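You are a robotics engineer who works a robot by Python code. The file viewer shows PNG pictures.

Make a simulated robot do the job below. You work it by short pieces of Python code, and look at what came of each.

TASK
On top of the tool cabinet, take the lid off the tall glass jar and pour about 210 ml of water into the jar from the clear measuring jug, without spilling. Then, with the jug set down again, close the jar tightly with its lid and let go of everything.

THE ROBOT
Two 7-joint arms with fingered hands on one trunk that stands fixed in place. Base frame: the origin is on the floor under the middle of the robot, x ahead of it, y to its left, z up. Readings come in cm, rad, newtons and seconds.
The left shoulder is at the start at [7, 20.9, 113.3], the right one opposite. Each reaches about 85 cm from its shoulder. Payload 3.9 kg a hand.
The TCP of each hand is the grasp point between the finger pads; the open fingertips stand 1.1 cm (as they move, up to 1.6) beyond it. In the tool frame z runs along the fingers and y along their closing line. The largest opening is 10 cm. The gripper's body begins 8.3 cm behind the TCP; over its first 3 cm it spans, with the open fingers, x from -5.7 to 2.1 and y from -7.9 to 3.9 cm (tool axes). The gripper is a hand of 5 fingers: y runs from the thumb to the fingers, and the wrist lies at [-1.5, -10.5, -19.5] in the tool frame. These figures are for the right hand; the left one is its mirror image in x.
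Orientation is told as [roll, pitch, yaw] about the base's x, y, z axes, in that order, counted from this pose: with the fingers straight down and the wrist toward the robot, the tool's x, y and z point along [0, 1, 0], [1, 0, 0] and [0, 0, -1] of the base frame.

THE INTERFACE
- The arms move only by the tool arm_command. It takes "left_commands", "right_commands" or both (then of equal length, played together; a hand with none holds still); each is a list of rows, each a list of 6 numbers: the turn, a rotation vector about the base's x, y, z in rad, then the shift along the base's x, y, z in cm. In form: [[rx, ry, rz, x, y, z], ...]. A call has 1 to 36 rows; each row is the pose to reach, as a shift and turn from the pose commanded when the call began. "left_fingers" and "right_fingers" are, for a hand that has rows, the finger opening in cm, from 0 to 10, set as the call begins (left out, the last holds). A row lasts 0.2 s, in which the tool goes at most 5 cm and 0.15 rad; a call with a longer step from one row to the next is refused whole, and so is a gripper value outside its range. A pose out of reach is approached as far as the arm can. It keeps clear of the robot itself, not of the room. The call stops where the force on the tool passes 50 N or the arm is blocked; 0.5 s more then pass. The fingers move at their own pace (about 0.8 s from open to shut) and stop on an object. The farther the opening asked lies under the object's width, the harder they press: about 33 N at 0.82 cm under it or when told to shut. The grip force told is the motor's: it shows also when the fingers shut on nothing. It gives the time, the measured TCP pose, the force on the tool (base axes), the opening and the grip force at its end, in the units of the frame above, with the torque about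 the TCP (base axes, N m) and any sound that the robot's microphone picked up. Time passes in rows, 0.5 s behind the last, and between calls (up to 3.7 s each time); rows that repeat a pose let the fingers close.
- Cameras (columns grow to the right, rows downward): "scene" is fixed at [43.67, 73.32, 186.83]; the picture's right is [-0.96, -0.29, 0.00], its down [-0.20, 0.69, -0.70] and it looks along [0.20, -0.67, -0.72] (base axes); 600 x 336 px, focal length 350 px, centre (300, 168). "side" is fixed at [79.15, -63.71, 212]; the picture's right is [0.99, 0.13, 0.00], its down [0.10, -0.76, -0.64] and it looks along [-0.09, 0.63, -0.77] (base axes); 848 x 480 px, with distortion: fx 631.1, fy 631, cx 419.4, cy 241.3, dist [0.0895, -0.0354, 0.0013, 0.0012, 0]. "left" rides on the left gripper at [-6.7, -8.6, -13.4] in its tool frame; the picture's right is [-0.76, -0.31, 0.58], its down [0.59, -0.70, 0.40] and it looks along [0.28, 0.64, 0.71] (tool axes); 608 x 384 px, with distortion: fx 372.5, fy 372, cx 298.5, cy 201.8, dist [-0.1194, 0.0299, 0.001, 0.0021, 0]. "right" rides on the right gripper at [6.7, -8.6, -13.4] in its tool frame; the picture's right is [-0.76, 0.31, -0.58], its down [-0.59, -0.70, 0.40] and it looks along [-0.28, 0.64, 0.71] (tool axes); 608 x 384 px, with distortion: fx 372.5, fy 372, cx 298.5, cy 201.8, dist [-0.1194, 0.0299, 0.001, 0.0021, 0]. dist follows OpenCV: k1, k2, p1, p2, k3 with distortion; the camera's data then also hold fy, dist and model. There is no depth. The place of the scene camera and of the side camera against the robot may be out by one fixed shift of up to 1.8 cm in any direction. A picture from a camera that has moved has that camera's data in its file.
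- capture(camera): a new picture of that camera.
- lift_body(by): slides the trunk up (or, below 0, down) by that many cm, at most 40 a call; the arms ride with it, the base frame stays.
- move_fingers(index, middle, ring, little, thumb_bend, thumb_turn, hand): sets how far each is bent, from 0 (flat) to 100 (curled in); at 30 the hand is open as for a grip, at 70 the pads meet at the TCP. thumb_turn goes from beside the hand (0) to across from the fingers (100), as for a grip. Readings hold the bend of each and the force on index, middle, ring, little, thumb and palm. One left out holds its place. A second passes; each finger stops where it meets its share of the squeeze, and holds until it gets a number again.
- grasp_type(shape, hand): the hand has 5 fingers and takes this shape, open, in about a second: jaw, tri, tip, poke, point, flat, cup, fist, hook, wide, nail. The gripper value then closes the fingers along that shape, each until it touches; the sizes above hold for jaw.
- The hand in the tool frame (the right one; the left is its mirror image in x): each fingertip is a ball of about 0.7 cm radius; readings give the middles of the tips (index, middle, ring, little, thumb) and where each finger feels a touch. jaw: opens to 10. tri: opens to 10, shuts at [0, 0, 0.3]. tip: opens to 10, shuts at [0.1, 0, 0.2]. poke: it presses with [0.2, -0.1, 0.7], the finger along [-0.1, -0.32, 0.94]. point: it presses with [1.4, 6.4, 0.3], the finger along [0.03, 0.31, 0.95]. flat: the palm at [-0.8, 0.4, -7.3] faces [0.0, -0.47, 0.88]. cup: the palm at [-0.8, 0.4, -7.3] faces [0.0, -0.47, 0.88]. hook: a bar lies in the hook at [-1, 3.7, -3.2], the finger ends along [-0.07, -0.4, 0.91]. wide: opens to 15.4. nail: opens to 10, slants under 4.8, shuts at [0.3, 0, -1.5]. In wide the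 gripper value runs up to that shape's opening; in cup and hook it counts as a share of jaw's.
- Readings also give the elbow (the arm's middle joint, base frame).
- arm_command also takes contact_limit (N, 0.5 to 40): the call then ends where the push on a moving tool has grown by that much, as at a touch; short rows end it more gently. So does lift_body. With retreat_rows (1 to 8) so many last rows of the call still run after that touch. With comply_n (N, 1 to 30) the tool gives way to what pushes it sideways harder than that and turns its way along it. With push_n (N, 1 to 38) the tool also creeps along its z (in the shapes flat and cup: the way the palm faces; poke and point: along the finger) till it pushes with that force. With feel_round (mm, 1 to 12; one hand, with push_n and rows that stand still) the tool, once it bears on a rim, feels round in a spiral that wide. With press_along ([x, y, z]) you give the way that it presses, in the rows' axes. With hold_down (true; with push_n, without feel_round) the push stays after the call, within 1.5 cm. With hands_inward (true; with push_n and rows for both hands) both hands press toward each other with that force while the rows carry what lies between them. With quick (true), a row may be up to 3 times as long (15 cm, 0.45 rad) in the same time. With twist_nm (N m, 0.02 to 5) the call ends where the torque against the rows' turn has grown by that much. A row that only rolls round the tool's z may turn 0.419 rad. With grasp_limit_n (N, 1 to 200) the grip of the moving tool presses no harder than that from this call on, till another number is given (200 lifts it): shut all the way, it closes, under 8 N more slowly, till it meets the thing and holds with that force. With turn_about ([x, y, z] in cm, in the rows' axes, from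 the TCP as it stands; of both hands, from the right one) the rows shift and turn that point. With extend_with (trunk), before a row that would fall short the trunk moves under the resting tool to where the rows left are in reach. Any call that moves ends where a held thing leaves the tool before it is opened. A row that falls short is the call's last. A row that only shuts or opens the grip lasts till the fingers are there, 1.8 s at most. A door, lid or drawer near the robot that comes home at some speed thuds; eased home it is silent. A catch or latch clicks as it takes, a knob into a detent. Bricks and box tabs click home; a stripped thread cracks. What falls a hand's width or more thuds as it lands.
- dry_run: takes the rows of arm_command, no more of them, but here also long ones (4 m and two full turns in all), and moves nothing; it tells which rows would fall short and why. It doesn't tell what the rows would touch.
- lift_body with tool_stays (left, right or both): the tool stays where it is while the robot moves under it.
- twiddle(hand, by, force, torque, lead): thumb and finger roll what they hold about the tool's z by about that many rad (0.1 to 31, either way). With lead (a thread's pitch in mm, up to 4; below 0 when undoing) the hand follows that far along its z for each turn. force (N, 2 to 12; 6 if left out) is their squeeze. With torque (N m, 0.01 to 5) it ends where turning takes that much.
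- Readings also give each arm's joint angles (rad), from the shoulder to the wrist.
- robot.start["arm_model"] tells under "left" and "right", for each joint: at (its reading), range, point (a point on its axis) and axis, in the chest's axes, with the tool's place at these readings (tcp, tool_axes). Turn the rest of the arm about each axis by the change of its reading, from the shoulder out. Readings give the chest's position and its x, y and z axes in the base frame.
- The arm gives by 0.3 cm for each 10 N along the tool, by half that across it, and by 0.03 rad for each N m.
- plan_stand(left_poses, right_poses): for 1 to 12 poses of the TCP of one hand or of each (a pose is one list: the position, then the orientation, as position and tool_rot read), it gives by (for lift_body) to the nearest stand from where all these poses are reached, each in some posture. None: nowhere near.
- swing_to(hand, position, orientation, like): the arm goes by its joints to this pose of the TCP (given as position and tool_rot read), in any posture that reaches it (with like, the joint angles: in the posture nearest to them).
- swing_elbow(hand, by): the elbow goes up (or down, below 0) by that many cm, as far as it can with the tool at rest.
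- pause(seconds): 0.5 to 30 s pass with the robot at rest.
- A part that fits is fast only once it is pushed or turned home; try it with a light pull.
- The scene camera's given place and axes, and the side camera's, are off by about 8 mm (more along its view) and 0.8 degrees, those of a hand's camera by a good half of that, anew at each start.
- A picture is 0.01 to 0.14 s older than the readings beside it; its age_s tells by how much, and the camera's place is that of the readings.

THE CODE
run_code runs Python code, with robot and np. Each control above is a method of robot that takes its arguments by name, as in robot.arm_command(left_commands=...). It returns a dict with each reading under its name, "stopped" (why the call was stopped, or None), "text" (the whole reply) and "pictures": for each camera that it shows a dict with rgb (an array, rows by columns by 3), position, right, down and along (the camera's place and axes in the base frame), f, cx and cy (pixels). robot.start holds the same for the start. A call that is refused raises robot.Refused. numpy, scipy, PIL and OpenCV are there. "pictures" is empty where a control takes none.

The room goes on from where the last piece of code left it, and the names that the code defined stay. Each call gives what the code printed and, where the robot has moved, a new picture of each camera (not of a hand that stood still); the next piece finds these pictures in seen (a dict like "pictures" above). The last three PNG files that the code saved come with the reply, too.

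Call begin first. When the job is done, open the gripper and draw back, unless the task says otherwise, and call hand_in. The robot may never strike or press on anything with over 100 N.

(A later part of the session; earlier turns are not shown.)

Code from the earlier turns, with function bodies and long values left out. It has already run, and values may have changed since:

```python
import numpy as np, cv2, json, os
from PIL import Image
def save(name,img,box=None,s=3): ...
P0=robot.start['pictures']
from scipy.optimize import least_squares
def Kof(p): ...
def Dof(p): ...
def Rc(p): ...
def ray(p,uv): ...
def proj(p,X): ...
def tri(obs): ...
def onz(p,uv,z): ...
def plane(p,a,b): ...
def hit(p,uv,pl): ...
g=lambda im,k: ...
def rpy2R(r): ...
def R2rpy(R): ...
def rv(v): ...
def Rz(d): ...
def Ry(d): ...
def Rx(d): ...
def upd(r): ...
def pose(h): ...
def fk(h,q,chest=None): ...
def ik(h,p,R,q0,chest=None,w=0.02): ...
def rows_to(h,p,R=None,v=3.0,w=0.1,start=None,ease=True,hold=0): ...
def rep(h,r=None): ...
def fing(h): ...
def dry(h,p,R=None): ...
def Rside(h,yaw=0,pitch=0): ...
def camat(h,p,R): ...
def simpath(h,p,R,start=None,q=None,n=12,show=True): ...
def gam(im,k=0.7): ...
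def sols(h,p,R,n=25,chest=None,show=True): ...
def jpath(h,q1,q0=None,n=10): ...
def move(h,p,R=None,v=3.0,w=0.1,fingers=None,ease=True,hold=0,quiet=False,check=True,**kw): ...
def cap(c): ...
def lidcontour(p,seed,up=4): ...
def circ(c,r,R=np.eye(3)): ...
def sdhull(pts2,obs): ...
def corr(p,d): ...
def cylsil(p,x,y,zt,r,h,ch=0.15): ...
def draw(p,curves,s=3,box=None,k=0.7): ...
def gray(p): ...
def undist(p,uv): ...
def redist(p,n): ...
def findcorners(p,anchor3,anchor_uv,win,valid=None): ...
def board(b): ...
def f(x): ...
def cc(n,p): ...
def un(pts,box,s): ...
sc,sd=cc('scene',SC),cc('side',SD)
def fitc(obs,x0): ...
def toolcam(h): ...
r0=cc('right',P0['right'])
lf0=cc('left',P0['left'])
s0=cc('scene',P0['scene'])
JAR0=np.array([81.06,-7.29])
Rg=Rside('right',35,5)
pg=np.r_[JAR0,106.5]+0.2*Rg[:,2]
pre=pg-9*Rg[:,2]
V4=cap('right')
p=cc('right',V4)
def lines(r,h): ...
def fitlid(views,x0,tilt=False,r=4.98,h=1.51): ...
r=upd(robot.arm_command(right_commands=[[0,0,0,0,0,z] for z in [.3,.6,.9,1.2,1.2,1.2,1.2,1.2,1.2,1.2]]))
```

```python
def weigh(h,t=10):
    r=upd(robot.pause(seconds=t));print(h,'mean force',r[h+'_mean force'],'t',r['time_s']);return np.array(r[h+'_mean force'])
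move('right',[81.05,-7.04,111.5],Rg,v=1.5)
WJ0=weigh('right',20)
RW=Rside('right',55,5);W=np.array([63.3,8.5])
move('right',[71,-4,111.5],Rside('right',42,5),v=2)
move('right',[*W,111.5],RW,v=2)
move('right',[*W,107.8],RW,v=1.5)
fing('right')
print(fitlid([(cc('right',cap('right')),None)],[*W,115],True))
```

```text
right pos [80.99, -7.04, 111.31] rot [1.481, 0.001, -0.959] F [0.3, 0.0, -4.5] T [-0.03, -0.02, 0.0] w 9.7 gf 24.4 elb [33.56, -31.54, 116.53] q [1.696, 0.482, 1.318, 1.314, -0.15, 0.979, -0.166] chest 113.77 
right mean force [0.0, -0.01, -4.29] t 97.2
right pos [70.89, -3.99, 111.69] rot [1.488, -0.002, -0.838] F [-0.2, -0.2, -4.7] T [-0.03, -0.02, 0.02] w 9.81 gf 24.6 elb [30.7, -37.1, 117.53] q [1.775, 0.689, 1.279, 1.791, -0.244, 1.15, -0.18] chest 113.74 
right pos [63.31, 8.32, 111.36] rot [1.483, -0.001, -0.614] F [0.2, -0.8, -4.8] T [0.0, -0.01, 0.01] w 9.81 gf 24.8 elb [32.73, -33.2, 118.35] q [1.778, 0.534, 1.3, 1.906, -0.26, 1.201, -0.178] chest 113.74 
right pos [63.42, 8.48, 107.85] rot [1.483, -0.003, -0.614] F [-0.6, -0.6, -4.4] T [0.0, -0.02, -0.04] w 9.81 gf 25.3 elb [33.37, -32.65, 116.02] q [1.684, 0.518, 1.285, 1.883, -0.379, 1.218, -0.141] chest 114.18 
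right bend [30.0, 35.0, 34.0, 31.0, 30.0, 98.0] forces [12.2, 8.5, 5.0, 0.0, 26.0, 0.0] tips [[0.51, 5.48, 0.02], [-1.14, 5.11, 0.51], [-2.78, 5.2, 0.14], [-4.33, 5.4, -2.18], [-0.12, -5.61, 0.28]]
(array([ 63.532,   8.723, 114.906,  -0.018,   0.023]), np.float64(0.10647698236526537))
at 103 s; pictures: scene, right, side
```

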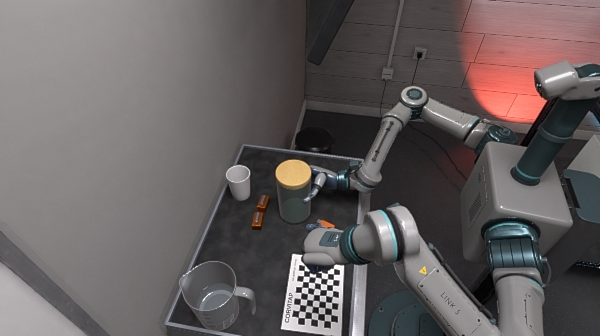

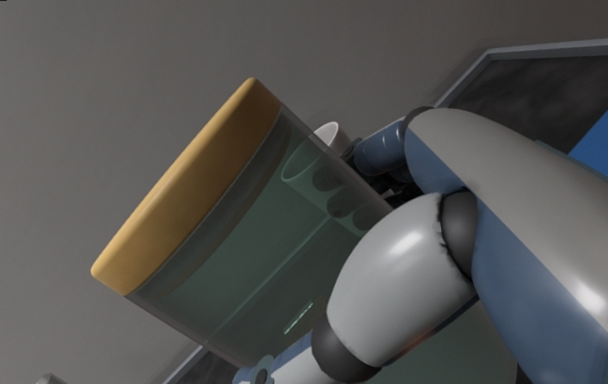

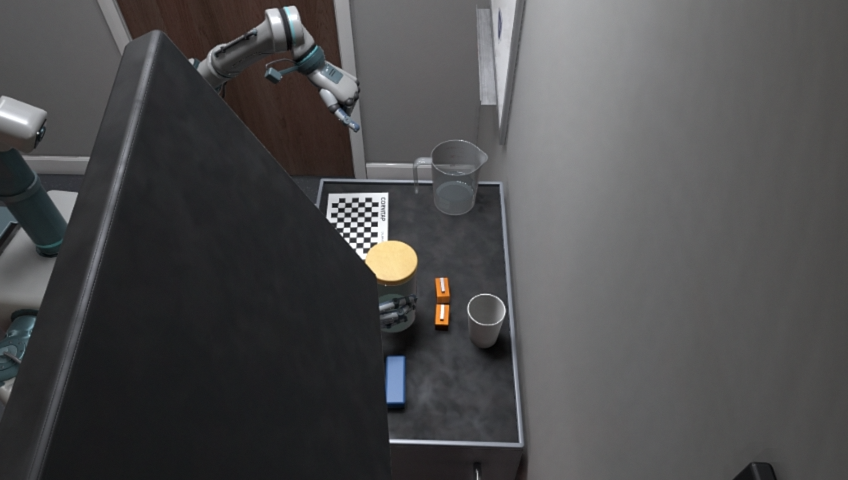

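```python
r=upd(robot.arm_command(right_commands=[[0,0,0,0,0,-0.15*i] for i in range(1,13)],contact_limit=3.5));rep('right',r)
weigh('right',1.5)
print(fitlid([(cc('right',cap('right')),None)],[*W,114],True))
```

```text
right pos [63.33, 8.53, 106.69] rot [1.485, -0.003, -0.614] F [0.2, 0.3, -2.3] T [0.09, -0.07, -0.01] w 9.81 gf 25.3 elb [33.39, -32.46, 115.91] q [1.665, 0.511, 1.271, 1.874, -0.412, 1.223, -0.12] chest 114.18 STOP stopped in row 11 (right hand): the force on the tool changed by as much as was asked; the commanded pose now lies on the row's line, as far along as the tool got
right mean force [-0.14, -0.19, -1.96] t 107.0
(array([ 63.595,   8.724, 113.728,  -0.012,   0.015]), np.float64(0.11970120857682787))
at 107 s; pictures: scene, right, side
```

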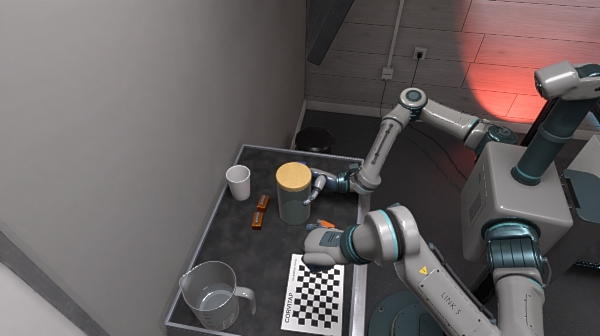

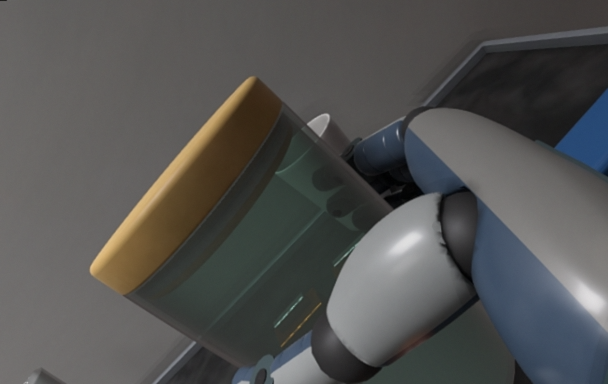

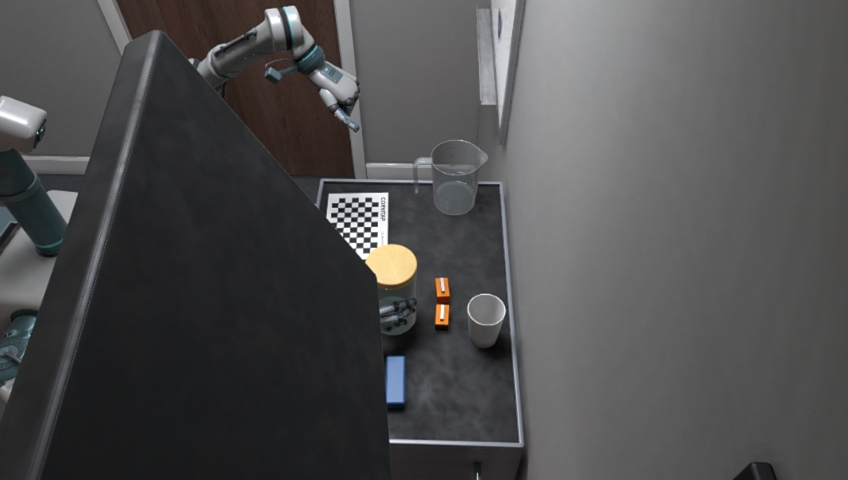

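```python
r=upd(robot.arm_command(right_commands=[[0,0,0,0,0,-0.08]]*2))
r=upd(robot.arm_command(right_commands=[[0]*6]*5,right_fingers=11.5))
lj,e=fitlid([(cc('right',cap('right')),None)],[*W,113.8],True);print(lj,e)
move('right',np.r_[lj[:2],106.0]+0.45*RW[:,2]+0.25*RW[:,1],RW,v=0.5,contact_limit=3)
r=upd(robot.arm_command(right_commands=[[0]*6]*6,right_fingers=0,grasp_limit_n=6))
r=upd(robot.arm_command(right_commands=[[0]*6]*6,right_fingers=0,grasp_limit_n=30));lines(r,'right')
lj,e=fitlid([(cc('right',cap('right')),None)],[*W,113.8],True);print(lj,e)
r=upd(robot.grasp_type(shape='wide',hand='left'));fing('left')
RL=rpy2R([0,0,-0.3])
move('left',[58,22,124],RL)
VL1=cap('left')
move('left',[*(lj[:2]-0.3*RL[:2,0]),120],RL)
VL2=cap('left')
for v in [VL1,VL2]:
    try: print(fitlid([(cc('left',v),None)],lj[:3]))
    except Exception as ex: print(ex)
Image.fromarray(draw(cc('left',VL2),[circ(lj[:3],4.98),circ(lj[:3]-[0,0,1.5],4.98)],2)).save('a.png')
```

```text
[ 63.324   8.585 113.633   0.002   0.002] 0.14178556940494502
right pos [63.65, 8.79, 105.97] rot [1.484, 0.0, -0.611] F [-0.8, 0.4, -0.7] T [0.04, -0.04, 0.02] w 11.47 gf 0.1 elb [33.62, -31.97, 115.43] q [1.651, 0.494, 1.264, 1.848, -0.424, 1.216, -0.106] chest 114.07 
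time_s: 115.9
right_position: [63.64, 8.76, 106.01]
right_tool_rot: [1.486, -0.002, -0.611]
right_ft_force: [-1.0, -0.8, 0.0]
right_mean force: [-0.89, 0.0, 0.07]
right_ft_torque: [0.03, -0.07, -0.01]
right_grip_width: 9.46
right_finger_force: 29.7
right_bend: [32.0, 37.0, 38.0, 31.0, 28.0, 98.0]
right_finger forces: [20.5, 8.1, 5.7, 0.0, 34.6, 0.1]
right_fingertips: [[0.56, 5.38, 0.03], [-1.16, 4.78, 0.44], [-2.79, 4.86, -0.04], [-4.28, 5.44, -2.07], [0.0, -5.87, 0.22]]
right_touch: [[0.7, 4.45, -1.39], [-1.08, 4.3, 0.39], [-2.81, 4.26, -0.46], -, [0.03, -5.32, -0.07]]
[ 63.396   8.829 113.777   0.002   0.006] 0.13246416416129136
left bend [17.0, 18.0, 17.0, 14.0, 1.0, 78.0] forces [0.0, 0.0, 0.0, 0.0, 0.0, 0.0] tips [[-0.58, 7.56, -1.46], [1.17, 7.75, -1.22], [2.73, 7.6, -1.43], [4.48, 6.49, -3.0], [-0.63, -7.86, -0.8]]
left pos [58.07, 21.77, 123.96] rot [0.004, -0.001, -0.3] F [0.0, 0.0, 0.3] T [0.0, 0.01, -0.04] w 15.37 gf 0.1 elb [21.69, 40.68, 129.41] q [2.438, 0.857, 1.21, 1.433, -0.761, -1.59, 0.731] chest 114.08 
left pos [62.93, 8.59, 120.18] rot [0.001, 0.003, -0.298] F [0.2, -1.3, -0.3] T [0.02, -0.02, -0.01] w 15.37 gf 0.0 elb [27.06, 32.76, 130.98] q [2.309, 0.52, 1.206, 1.293, -0.84, -1.408, 0.845] chest 114.04 
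(array([ 63.278,   8.768, 113.854]), np.float64(0.32524158513001566))
(array([ 63.466,   8.936, 113.581]), np.float64(0.20321340212558425))
at 121 s; pictures: scene, right, left, side, a.png
```

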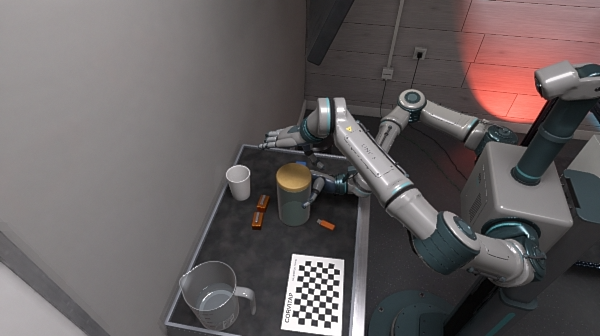

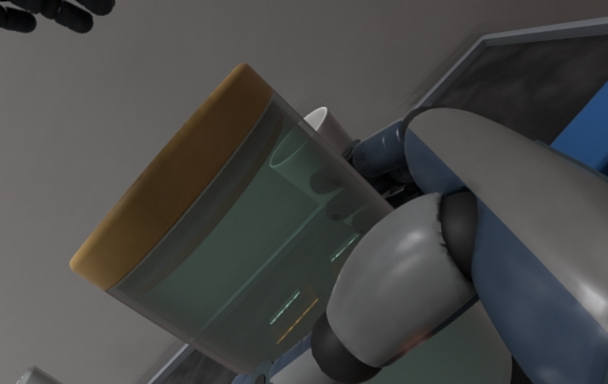

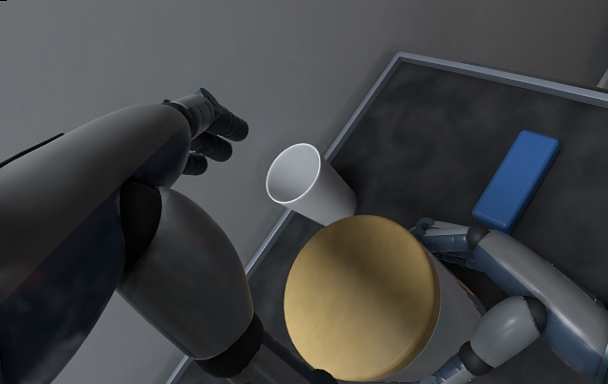

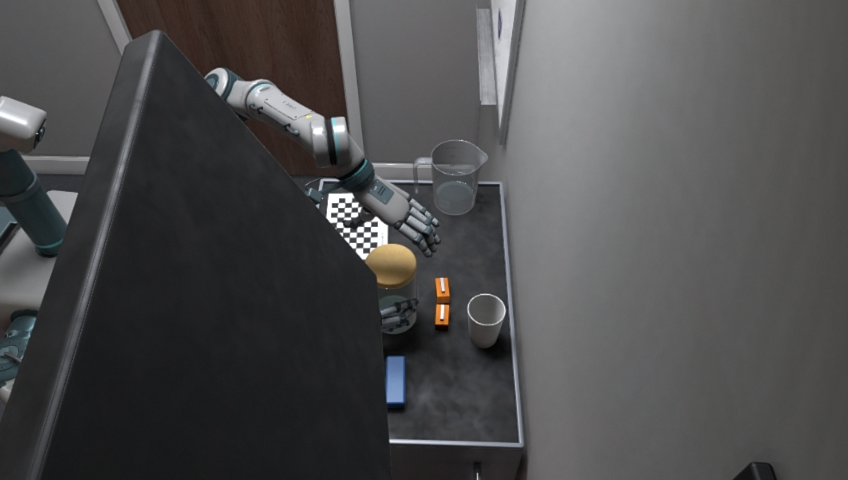

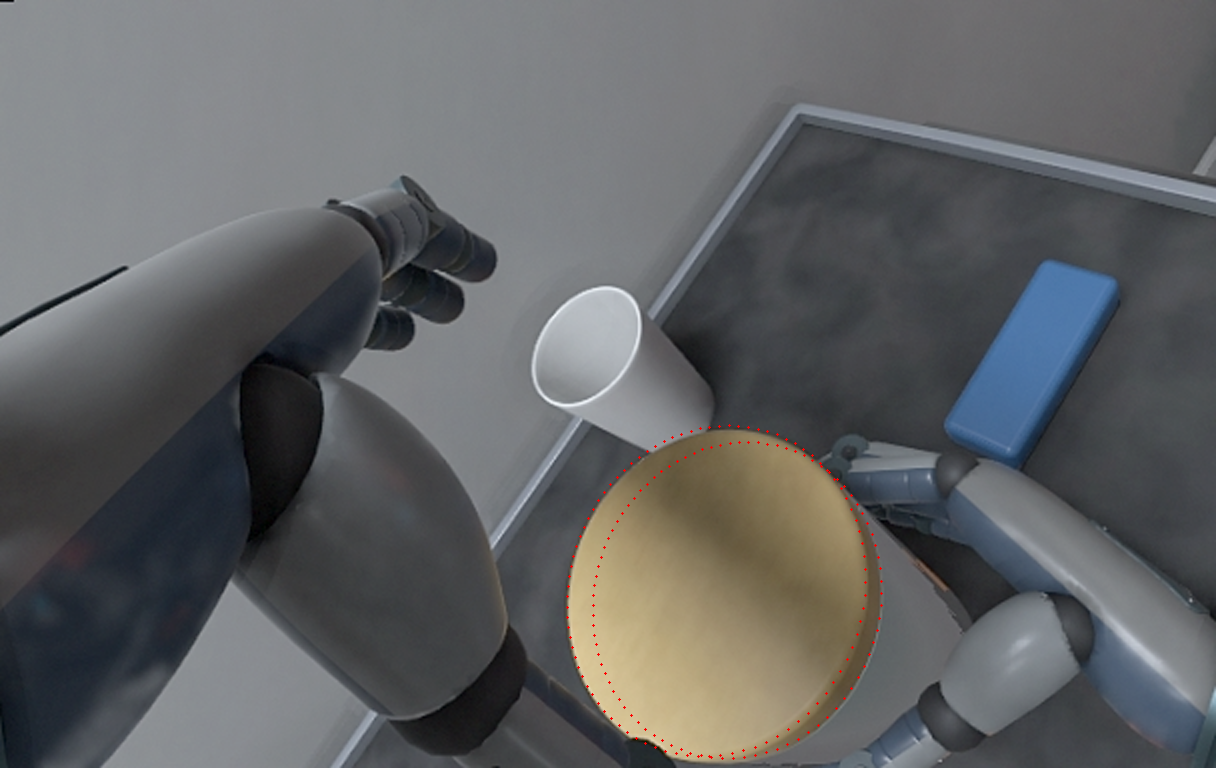

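```python
LID0=np.array([63.4,8.85,113.7])
VR_closed=cap('right')
pL=LID0-0.3*RL[:,0]+0.15*RL[:,1]-[0,0,0.5]
move('left',pL+[0,0,2.5],RL,v=1.5,fingers=12.5)
r=move('left',pL,RL,v=0.6,contact_limit=3);fing('left')
if not r['stopped']:
    r=upd(robot.arm_command(left_commands=[[0]*6]*8,left_fingers=0,grasp_limit_n=6));lines(r,'left')
```

```text
left pos [63.62, 8.68, 115.65] rot [0.001, 0.001, -0.298] F [-0.5, -0.3, -0.6] T [-0.01, 0.02, -0.02] w 12.6 gf 0.0 elb [27.98, 33.91, 129.61] q [2.253, 0.555, 1.185, 1.374, -0.939, -1.311, 0.859] chest 114.06 
left pos [63.56, 8.45, 113.19] rot [-0.001, 0.001, -0.298] F [0.2, 0.2, -0.8] T [-0.01, -0.02, 0.03] w 12.49 gf 0.0 elb [27.78, 34.25, 129.33] q [2.241, 0.574, 1.152, 1.433, -0.988, -1.246, 0.876] chest 114.06 
left bend [23.0, 23.0, 22.0, 15.0, 0.0, 100.0] forces [0.1, 0.1, 0.0, 0.1, 0.0, 0.0] tips [[-0.6, 6.86, -0.81], [1.1, 6.84, -0.42], [2.79, 7.02, -0.72], [4.36, 6.52, -2.89], [0.06, -6.99, -0.42]]
time_s: 127.1
left_position: [63.54, 8.51, 113.25]
left_tool_rot: [-0.001, 0.003, -0.298]
left_ft_force: [-0.9, 0.6, 2.6]
left_mean force: [-0.43, 0.27, 0.55]
left_ft_torque: [-0.01, 0.08, -0.06]
left_grip_width: 9.54
left_finger_force: 6.3
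left_bend: [33.0, 36.0, 38.0, 38.0, 25.0, 98.0]
left_finger forces: [2.4, 3.7, 0.0, 0.1, 6.5, 0.0]
left_fingertips: [[-0.54, 5.22, 0.09], [1.11, 4.99, 0.31], [2.74, 4.74, 0.13], [4.24, 4.68, -1.71], [0.02, -5.9, 0.24]]
left_touch: [[-0.71, 4.47, -0.77], [1.07, 4.34, 0.44], -, -, [0.0, -5.43, -0.1]]
at 127 s; pictures: scene, left, side
```

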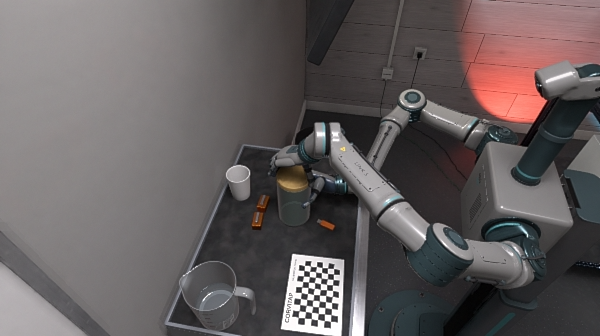

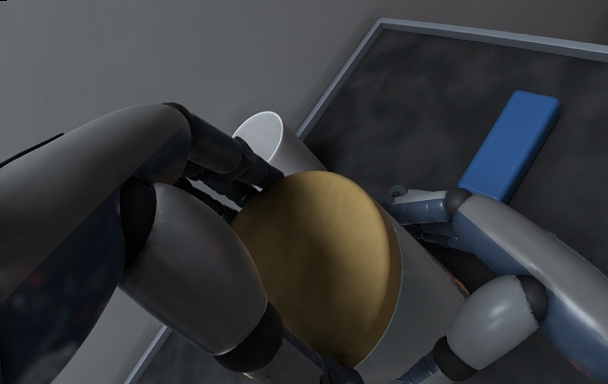

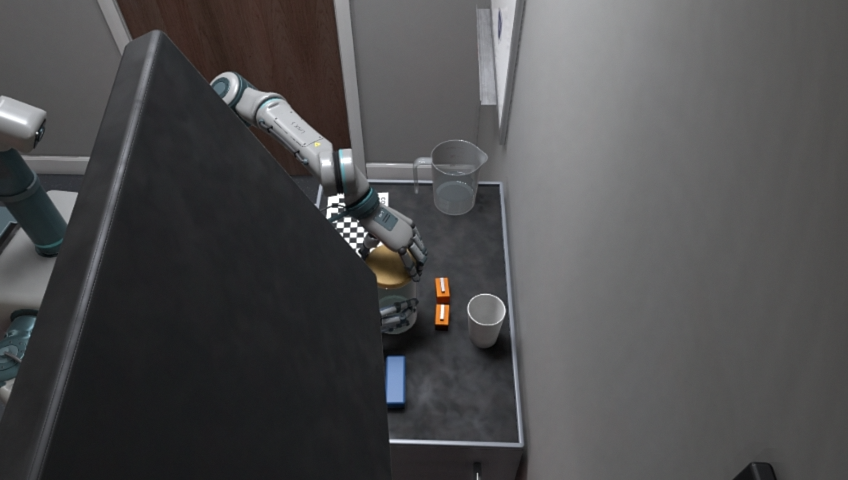

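```python
r=upd(robot.arm_command(left_commands=[[0]*6]*8,left_fingers=0,grasp_limit_n=28));lines(r,'left');rep('right')
v=cap('right');save('a.png',gam(v['rgb'],0.6),(0,0,400,384),3)
```

```text
time_s: 128.8
left_position: [63.5, 8.51, 113.27]
left_tool_rot: [-0.001, 0.003, -0.3]
left_ft_force: [-2.1, 0.1, 2.8]
left_mean force: [-1.26, 0.53, 2.36]
left_ft_torque: [0.0, 0.12, -0.01]
left_grip_width: 9.49
left_finger_force: 27.8
left_bend: [35.0, 36.0, 39.0, 39.0, 31.0, 98.0]
left_finger forces: [13.6, 10.5, 0.0, 0.0, 25.9, 0.0]
left_fingertips: [[-0.6, 5.15, 0.17], [1.15, 4.92, 0.32], [2.66, 4.58, 0.1], [4.31, 4.54, -1.65], [-0.02, -5.76, 0.26]]
left_touch: [[-0.68, 4.52, -0.77], [1.07, 4.56, 0.42], -, -, [0.04, -5.27, 0.12]]
right pos [63.75, 8.67, 105.88] rot [1.486, -0.005, -0.613] F [0.9, -1.5, 0.8] T [0.01, -0.07, 0.04] w 9.51 gf 29.9 elb [33.33, -32.2, 115.46] q [1.651, 0.496, 1.264, 1.848, -0.429, 1.216, -0.105] chest 114.06
at 129 s; pictures: scene, side, a.png
```

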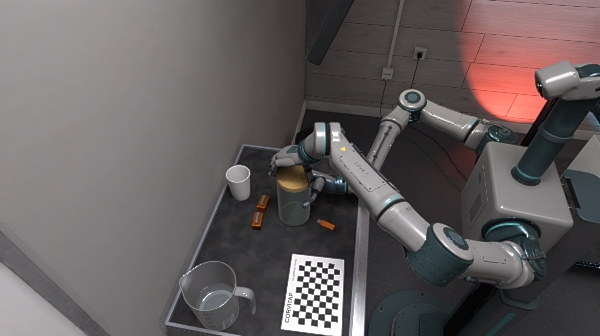

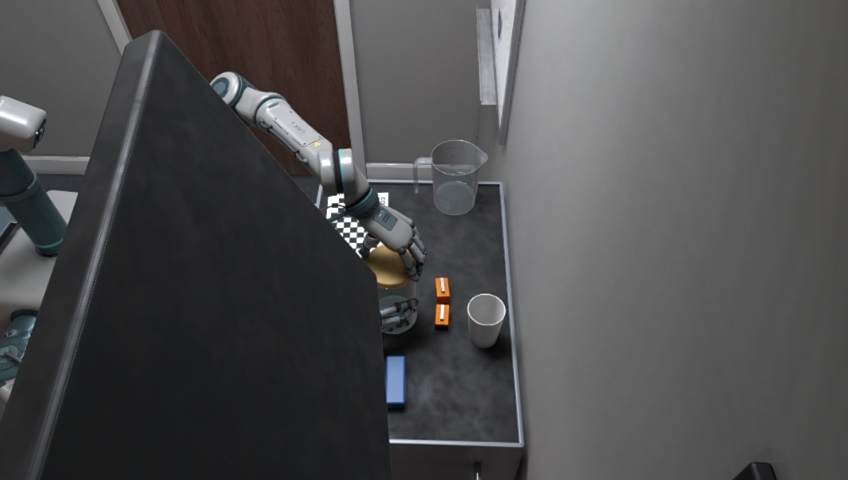

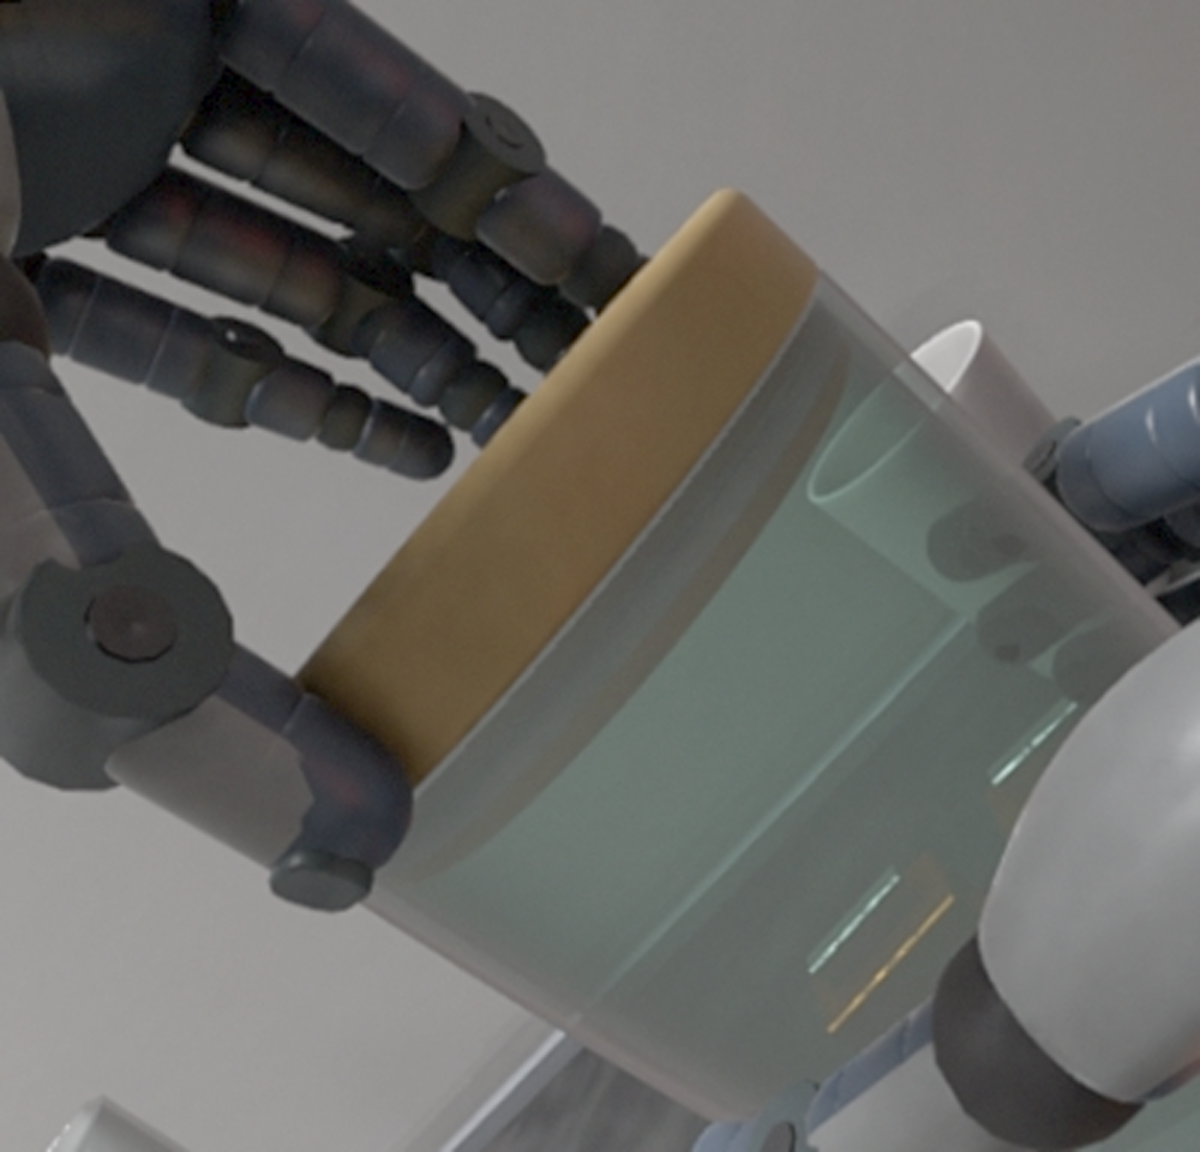

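```python
PL_closed=pose('left')
for i in range(5):
    r=upd(robot.arm_command(left_commands=[[0,0,0,0,0,z] for z in [.08,.16,.24,.3,.3,.3]]))
    print(r['left_position'],r.get('left_mean force'),r['left_ft_torque'],r['left_grip_width'],r['left_finger forces'],'| R',r['right_position'],r['right_ft_force'],r['stopped'],[l for l in r['text'].split('\n') if 'sound' in l or 'heard' in l])
    if r['stopped'] or r['left_ft_force'][2]<-22: break
v=cap('right');save('a.png',gam(v['rgb'],0.6),(0,0,400,384),3)
```

```text
[63.62, 8.54, 113.48] [0.43, 0.38, -0.84] [0.04, 0.01, -0.05] 9.49 [13.7, 11.1, 0.0, 0.1, 24.9, 0.0] | R [63.76, 8.68, 105.87] [-0.1, -0.6, -0.3] None ['heard: pop']
[63.44, 8.58, 113.89] [0.25, -0.28, -0.63] [0.02, 0.0, -0.03] 9.49 [13.5, 11.1, 0.0, 0.1, 25.0, 0.1] | R [63.76, 8.68, 105.87] [-0.2, 0.0, -0.1] None []
[63.56, 8.45, 114.02] [-0.09, -0.09, -0.57] [0.02, 0.02, 0.0] 9.51 [13.3, 11.1, 0.0, 0.1, 24.5, 0.0] | R [63.77, 8.66, 105.87] [-0.3, -0.4, -0.1] None []
[63.3, 8.61, 114.4] [0.03, 0.05, -0.58] [0.03, 0.04, -0.01] 9.55 [13.1, 10.9, 0.0, 0.1, 24.1, 0.0] | R [63.77, 8.66, 105.87] [-0.1, -0.8, 0.0] None []
[63.58, 8.56, 114.69] [0.0, -0.21, -0.08] [0.01, -0.01, 0.0] 9.55 [13.0, 10.7, 0.0, 0.0, 24.0, 0.1] | R [63.77, 8.66, 105.87] [0.2, -0.1, 0.2] None []
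at 136 s; pictures: scene, left, side, a.png
```

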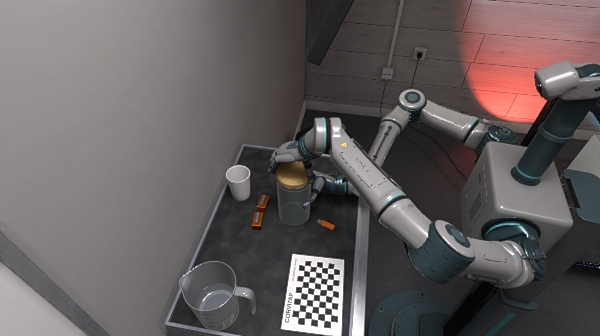

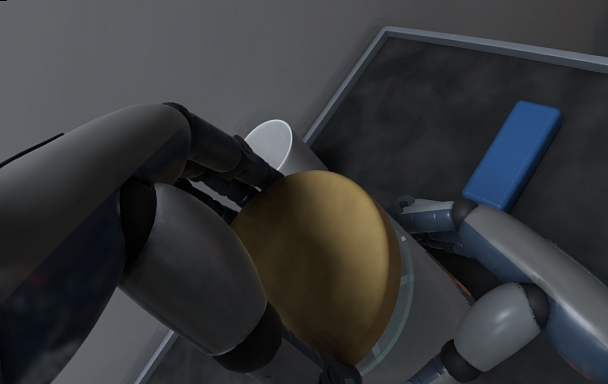

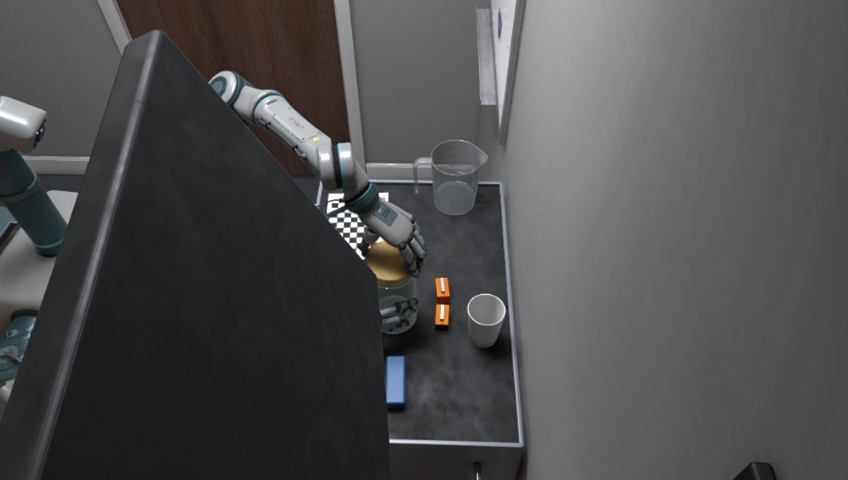

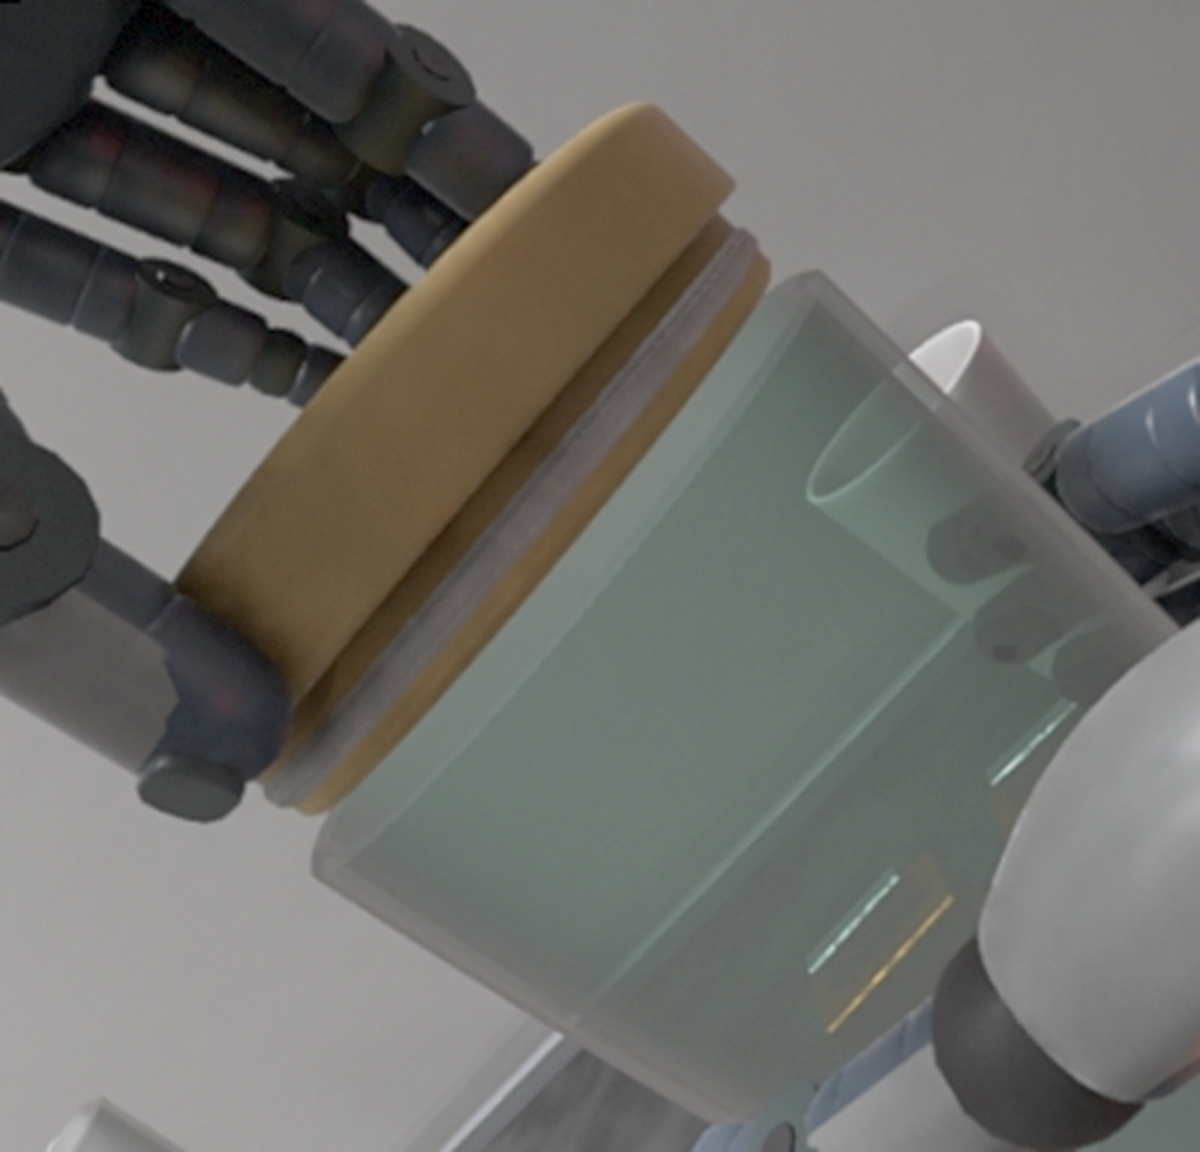

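```python
VL_held=cap('left')
move('left',[63.5,8.5,119],RL,v=1.5)
weigh('left',4)
RL2=rpy2R([0,0,0.0])
move('left',[67.5,27.5,117],RL2,v=2.5)
move('left',[67.5,27.5,100],RL2,v=2.5)
r=upd(robot.arm_command(left_commands=[[0,0,0,0,0,-0.15*i] for i in range(1,16)],contact_limit=3));lines(r,'left')
```

```text
left pos [63.5, 8.33, 118.82] rot [-0.006, -0.003, -0.305] F [-0.3, 0.1, 0.1] T [0.01, 0.0, 0.0] w 9.55 gf 27.6 elb [27.56, 32.84, 130.62] q [2.285, 0.525, 1.204, 1.307, -0.871, -1.368, 0.838] chest 114.11 
left mean force [0.03, 0.08, -0.54] t 140.9
left pos [67.36, 27.49, 117.18] rot [0.005, 0.0, -0.001] F [-0.2, -0.7, 0.7] T [-0.01, 0.03, 0.01] w 9.86 gf 27.8 elb [25.53, 38.5, 127.6] q [2.269, 0.737, 1.105, 1.176, -0.96, -1.412, 0.792] chest 114.04 
left pos [67.46, 27.68, 99.92] rot [0.0, -0.003, -0.002] F [-0.5, -0.7, -0.3] T [-0.01, 0.04, 0.01] w 9.85 gf 28.1 elb [25.7, 41.39, 122.68] q [2.1, 0.867, 0.965, 1.443, -1.292, -1.016, 0.869] chest 113.97 
time_s: 149.5
left_position: [67.59, 27.51, 97.89]
left_tool_rot: [-0.001, -0.005, 0.0]
left_ft_force: [0.4, 0.2, 3.0]
left_ft_torque: [0.0, 0.03, 0.04]
left_grip_width: 9.85
left_finger_force: 27.9
left_bend: [35.0, 36.0, 39.0, 39.0, 31.0, 98.0]
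left_finger forces: [13.9, 11.1, 0.0, 0.1, 25.1, 0.0]
left_fingertips: [[-0.6, 5.15, 0.17], [1.07, 4.9, 0.56], [2.66, 4.58, 0.1], [4.31, 4.54, -1.65], [-0.08, -5.79, 0.31]]
left_touch: [[-0.58, 4.5, -0.68], [1.01, 4.59, 0.43], -, -, [0.0, -5.26, 0.09]]
at 150 s; pictures: scene, left, side
```

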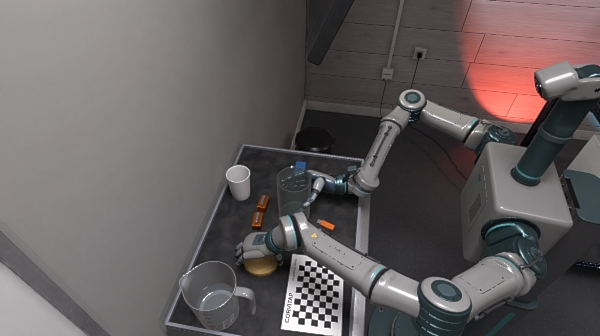

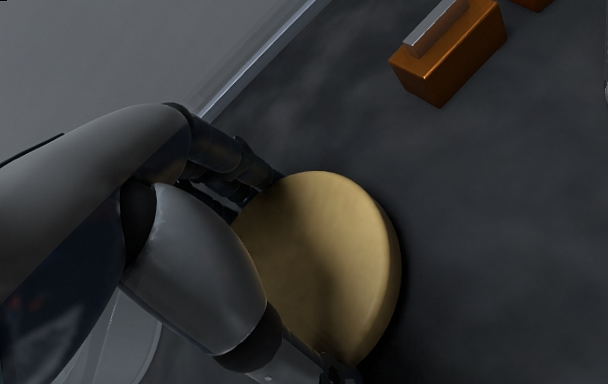

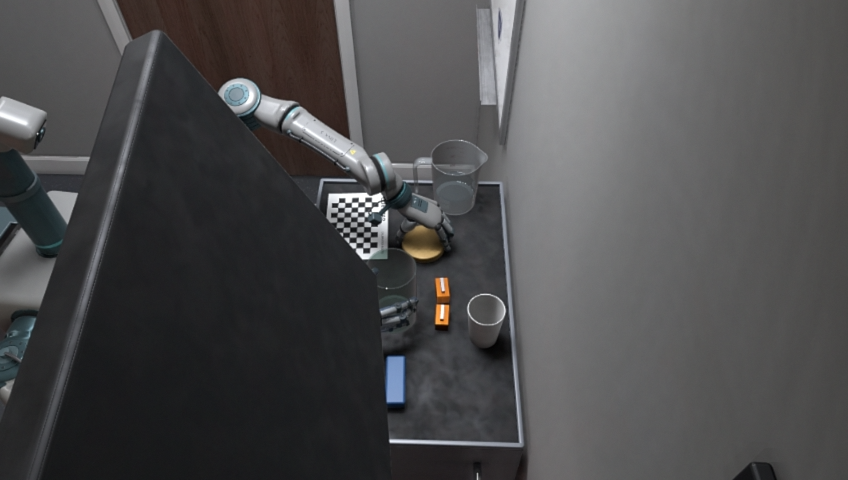

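```python
PL_table=pose('left')
r=upd(robot.arm_command(left_commands=[[0,0,0,0,0,0.05]]*5,left_fingers=12.3));fing('left')
move('left',[67.5,27.5,106],RL2,v=1.5)
VLt=cap('left');LIDT,e=fitlid([(cc('left',VLt),None)],[67,27.7,98.4]);print(LIDT,e)
move('left',[58,30,120],RL2,v=3)
# handle geometry
JUG0=np.array([72.7,43.87]);azs=7.3
def hookpose(a,az=azs,bar_t=(3.0,-4.3),z=106.6,c=JUG0,rb=9.3):
    # a: angle of the spout direction from tool y toward tool z
    R=Rside('left',az+a-90,0);d=np.array([np.cos(np.radians(az)),np.sin(np.radians(az))])
    bar=np.r_[c-rb*d,z];return bar-bar_t[0]*R[:,1]-bar_t[1]*R[:,2],R
for a in [25,45]:
    p,R=hookpose(a);print(a,p);o=sols('left',p,R,12)
```

```text
left bend [24.0, 24.0, 23.0, 16.0, 0.0, 100.0] forces [0.1, 0.0, 0.0, 0.0, 0.0, 0.0] tips [[-0.55, 6.66, -0.72], [1.12, 6.82, -0.29], [2.7, 6.89, -0.76], [4.3, 6.39, -2.78], [-0.01, -6.97, -0.28]]
left pos [67.31, 27.49, 105.94] rot [-0.001, -0.005, -0.002] F [0.9, 0.2, -0.6] T [0.0, 0.03, -0.03] w 12.28 gf 0.1 elb [25.08, 40.78, 124.94] q [2.18, 0.848, 1.002, 1.401, -1.173, -1.145, 0.845] chest 114.13 
[67.258 27.721 98.198] 0.7096055424210022
left pos [58.27, 30.01, 120.03] rot [-0.003, 0.004, 0.0] F [-0.3, -0.4, 1.1] T [0.01, 0.02, 0.01] w 12.28 gf 0.1 elb [18.56, 43.76, 127.61] q [2.52, 0.997, 1.045, 1.529, -0.923, -1.569, 0.929] chest 114.03 
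25 [ 63.237  37.451 106.6  ]
0.36 [ 1.33  1.53  1.57  1.65 -2.5   0.38  2.25] elb [ 11.  49. 113.] wr [ 44.  48. 105.]
0.36 [ 1.3   1.53  1.61  1.65 -2.5   0.38  2.25] elb [ 11.  49. 113.] wr [ 44.  48. 105.]
0.33 [ 2.64  1.33  0.09  1.65 -2.08  0.58  1.92] elb [ 13.  49. 119.] wr [ 44.  48. 105.]
0.32 [ 2.65  1.31  0.06  1.65  1.41 -0.61 -0.94] elb [ 13.  49. 119.] wr [ 44.  48. 105.]
0.06 [ 0.44  0.22 -2.51  1.65 -1.57 -1.37  1.  ] elb [21. 29. 90.] wr [ 44.  48. 105.]
0.01 [ 2.22  0.21 -0.64  1.65  2.85 -1.77 -0.32] elb [ 31.  28. 129.] wr [ 44.  48. 105.]
45 [ 65.043  37.685 106.6  ]
0.47 [ 2.3   0.07 -0.55  1.85 -0.87  1.49  1.67] elb [ 30.  24. 131.] wr [ 43.  41. 105.]
0.34 [ 2.57  1.39  0.22  1.85  2.52 -0.58 -2.1 ] elb [ 13.  49. 117.] wr [ 43.  41. 105.]
0.31 [ 2.66  1.18  0.01  1.85 -1.    0.73  0.94] elb [ 15.  47. 122.] wr [ 43.  41. 105.]
0.27 [ 1.27  1.52  1.64  1.85  2.59 -0.46 -2.4 ] elb [ 11.  49. 113.] wr [ 43.  41. 105.]
0.17 [ 0.53  1.5   2.4   1.85 -0.73  0.43  0.42] elb [ 11.  49. 112.] wr [ 43.  41. 105.]
0.15 [ 0.51  1.5   2.42  1.85 -0.73  0.43  0.42] elb [ 11.  49. 112.] wr [ 43.  41. 105.]
0.04 [ 2.01 -0.27 -0.86  1.85 -2.82 -1.65 -0.16] elb [ 34.  15. 124.] wr [ 43.  41. 105.]
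0.02 [-1.13  1.64 -2.28  1.85 -0.82  0.49  0.57] elb [ 12.  49. 114.] wr [ 43.  41. 105.]
at 156 s; pictures: scene, left, side
```

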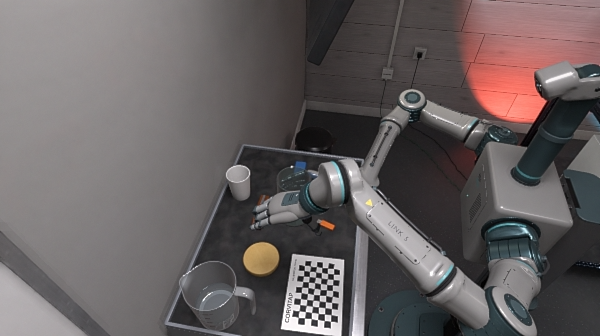

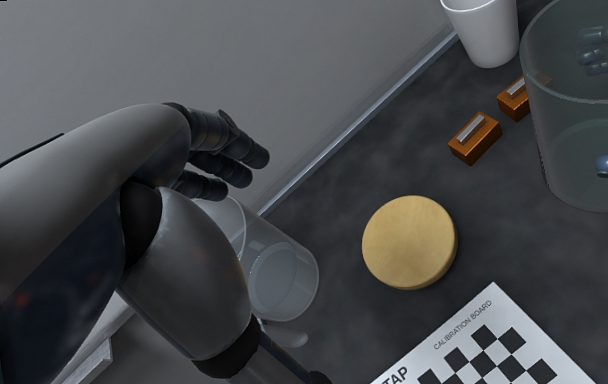

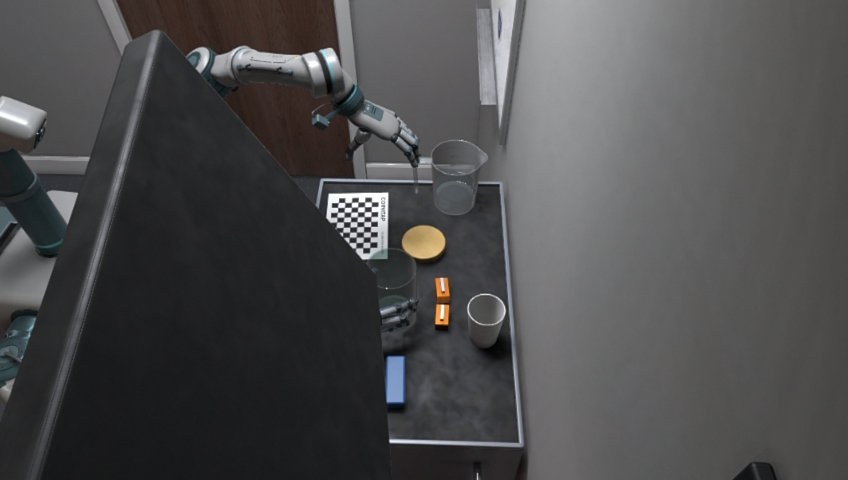

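```python
VR_open=cap('right');PR_hold=pose('right')
r=upd(robot.arm_command(right_commands=[[0]*6]*5,right_fingers=15.4))
move('right',PR_hold[0]-9*RW[:,2]+[0,0,0.5],RW,v=1.5)
VRa=cap('right')
Rv=Rside('right',98,12);pv=np.array([58,-6.5,107.])
c=camat('right',pv,Rv);print(c['position'],proj(c,[[63.4,8.8,112.2],[63.4,8.8,96],[50,13,115]]))
move('right',pv,Rv,v=2)
VRb=cap('right')
save('a.png',gam(VRb['rgb']),None,2)
```

```text
right pos [58.55, 1.34, 107.22] rot [1.483, 0.002, -0.606] F [-0.2, 0.2, 1.1] T [0.0, -0.03, -0.02] w 15.27 gf 0.1 elb [29.08, -39.82, 116.72] q [1.731, 0.805, 1.204, 2.169, -0.464, 1.216, -0.115] chest 114.03 
[ 51.16  -19.347 116.358] [[153.846 182.212]
 [284.381 296.372]
 [-12.697 306.009]]
right pos [58.16, -6.43, 106.86] rot [1.366, 0.0, 0.143] F [0.2, 0.5, -0.5] T [0.0, -0.01, 0.0] w 15.27 gf 0.1 elb [22.01, -45.43, 111.14] q [1.347, 1.117, 1.71, 1.78, -0.309, -0.48, 0.278] chest 114.03
at 163 s; pictures: scene, right, side, a.png
```

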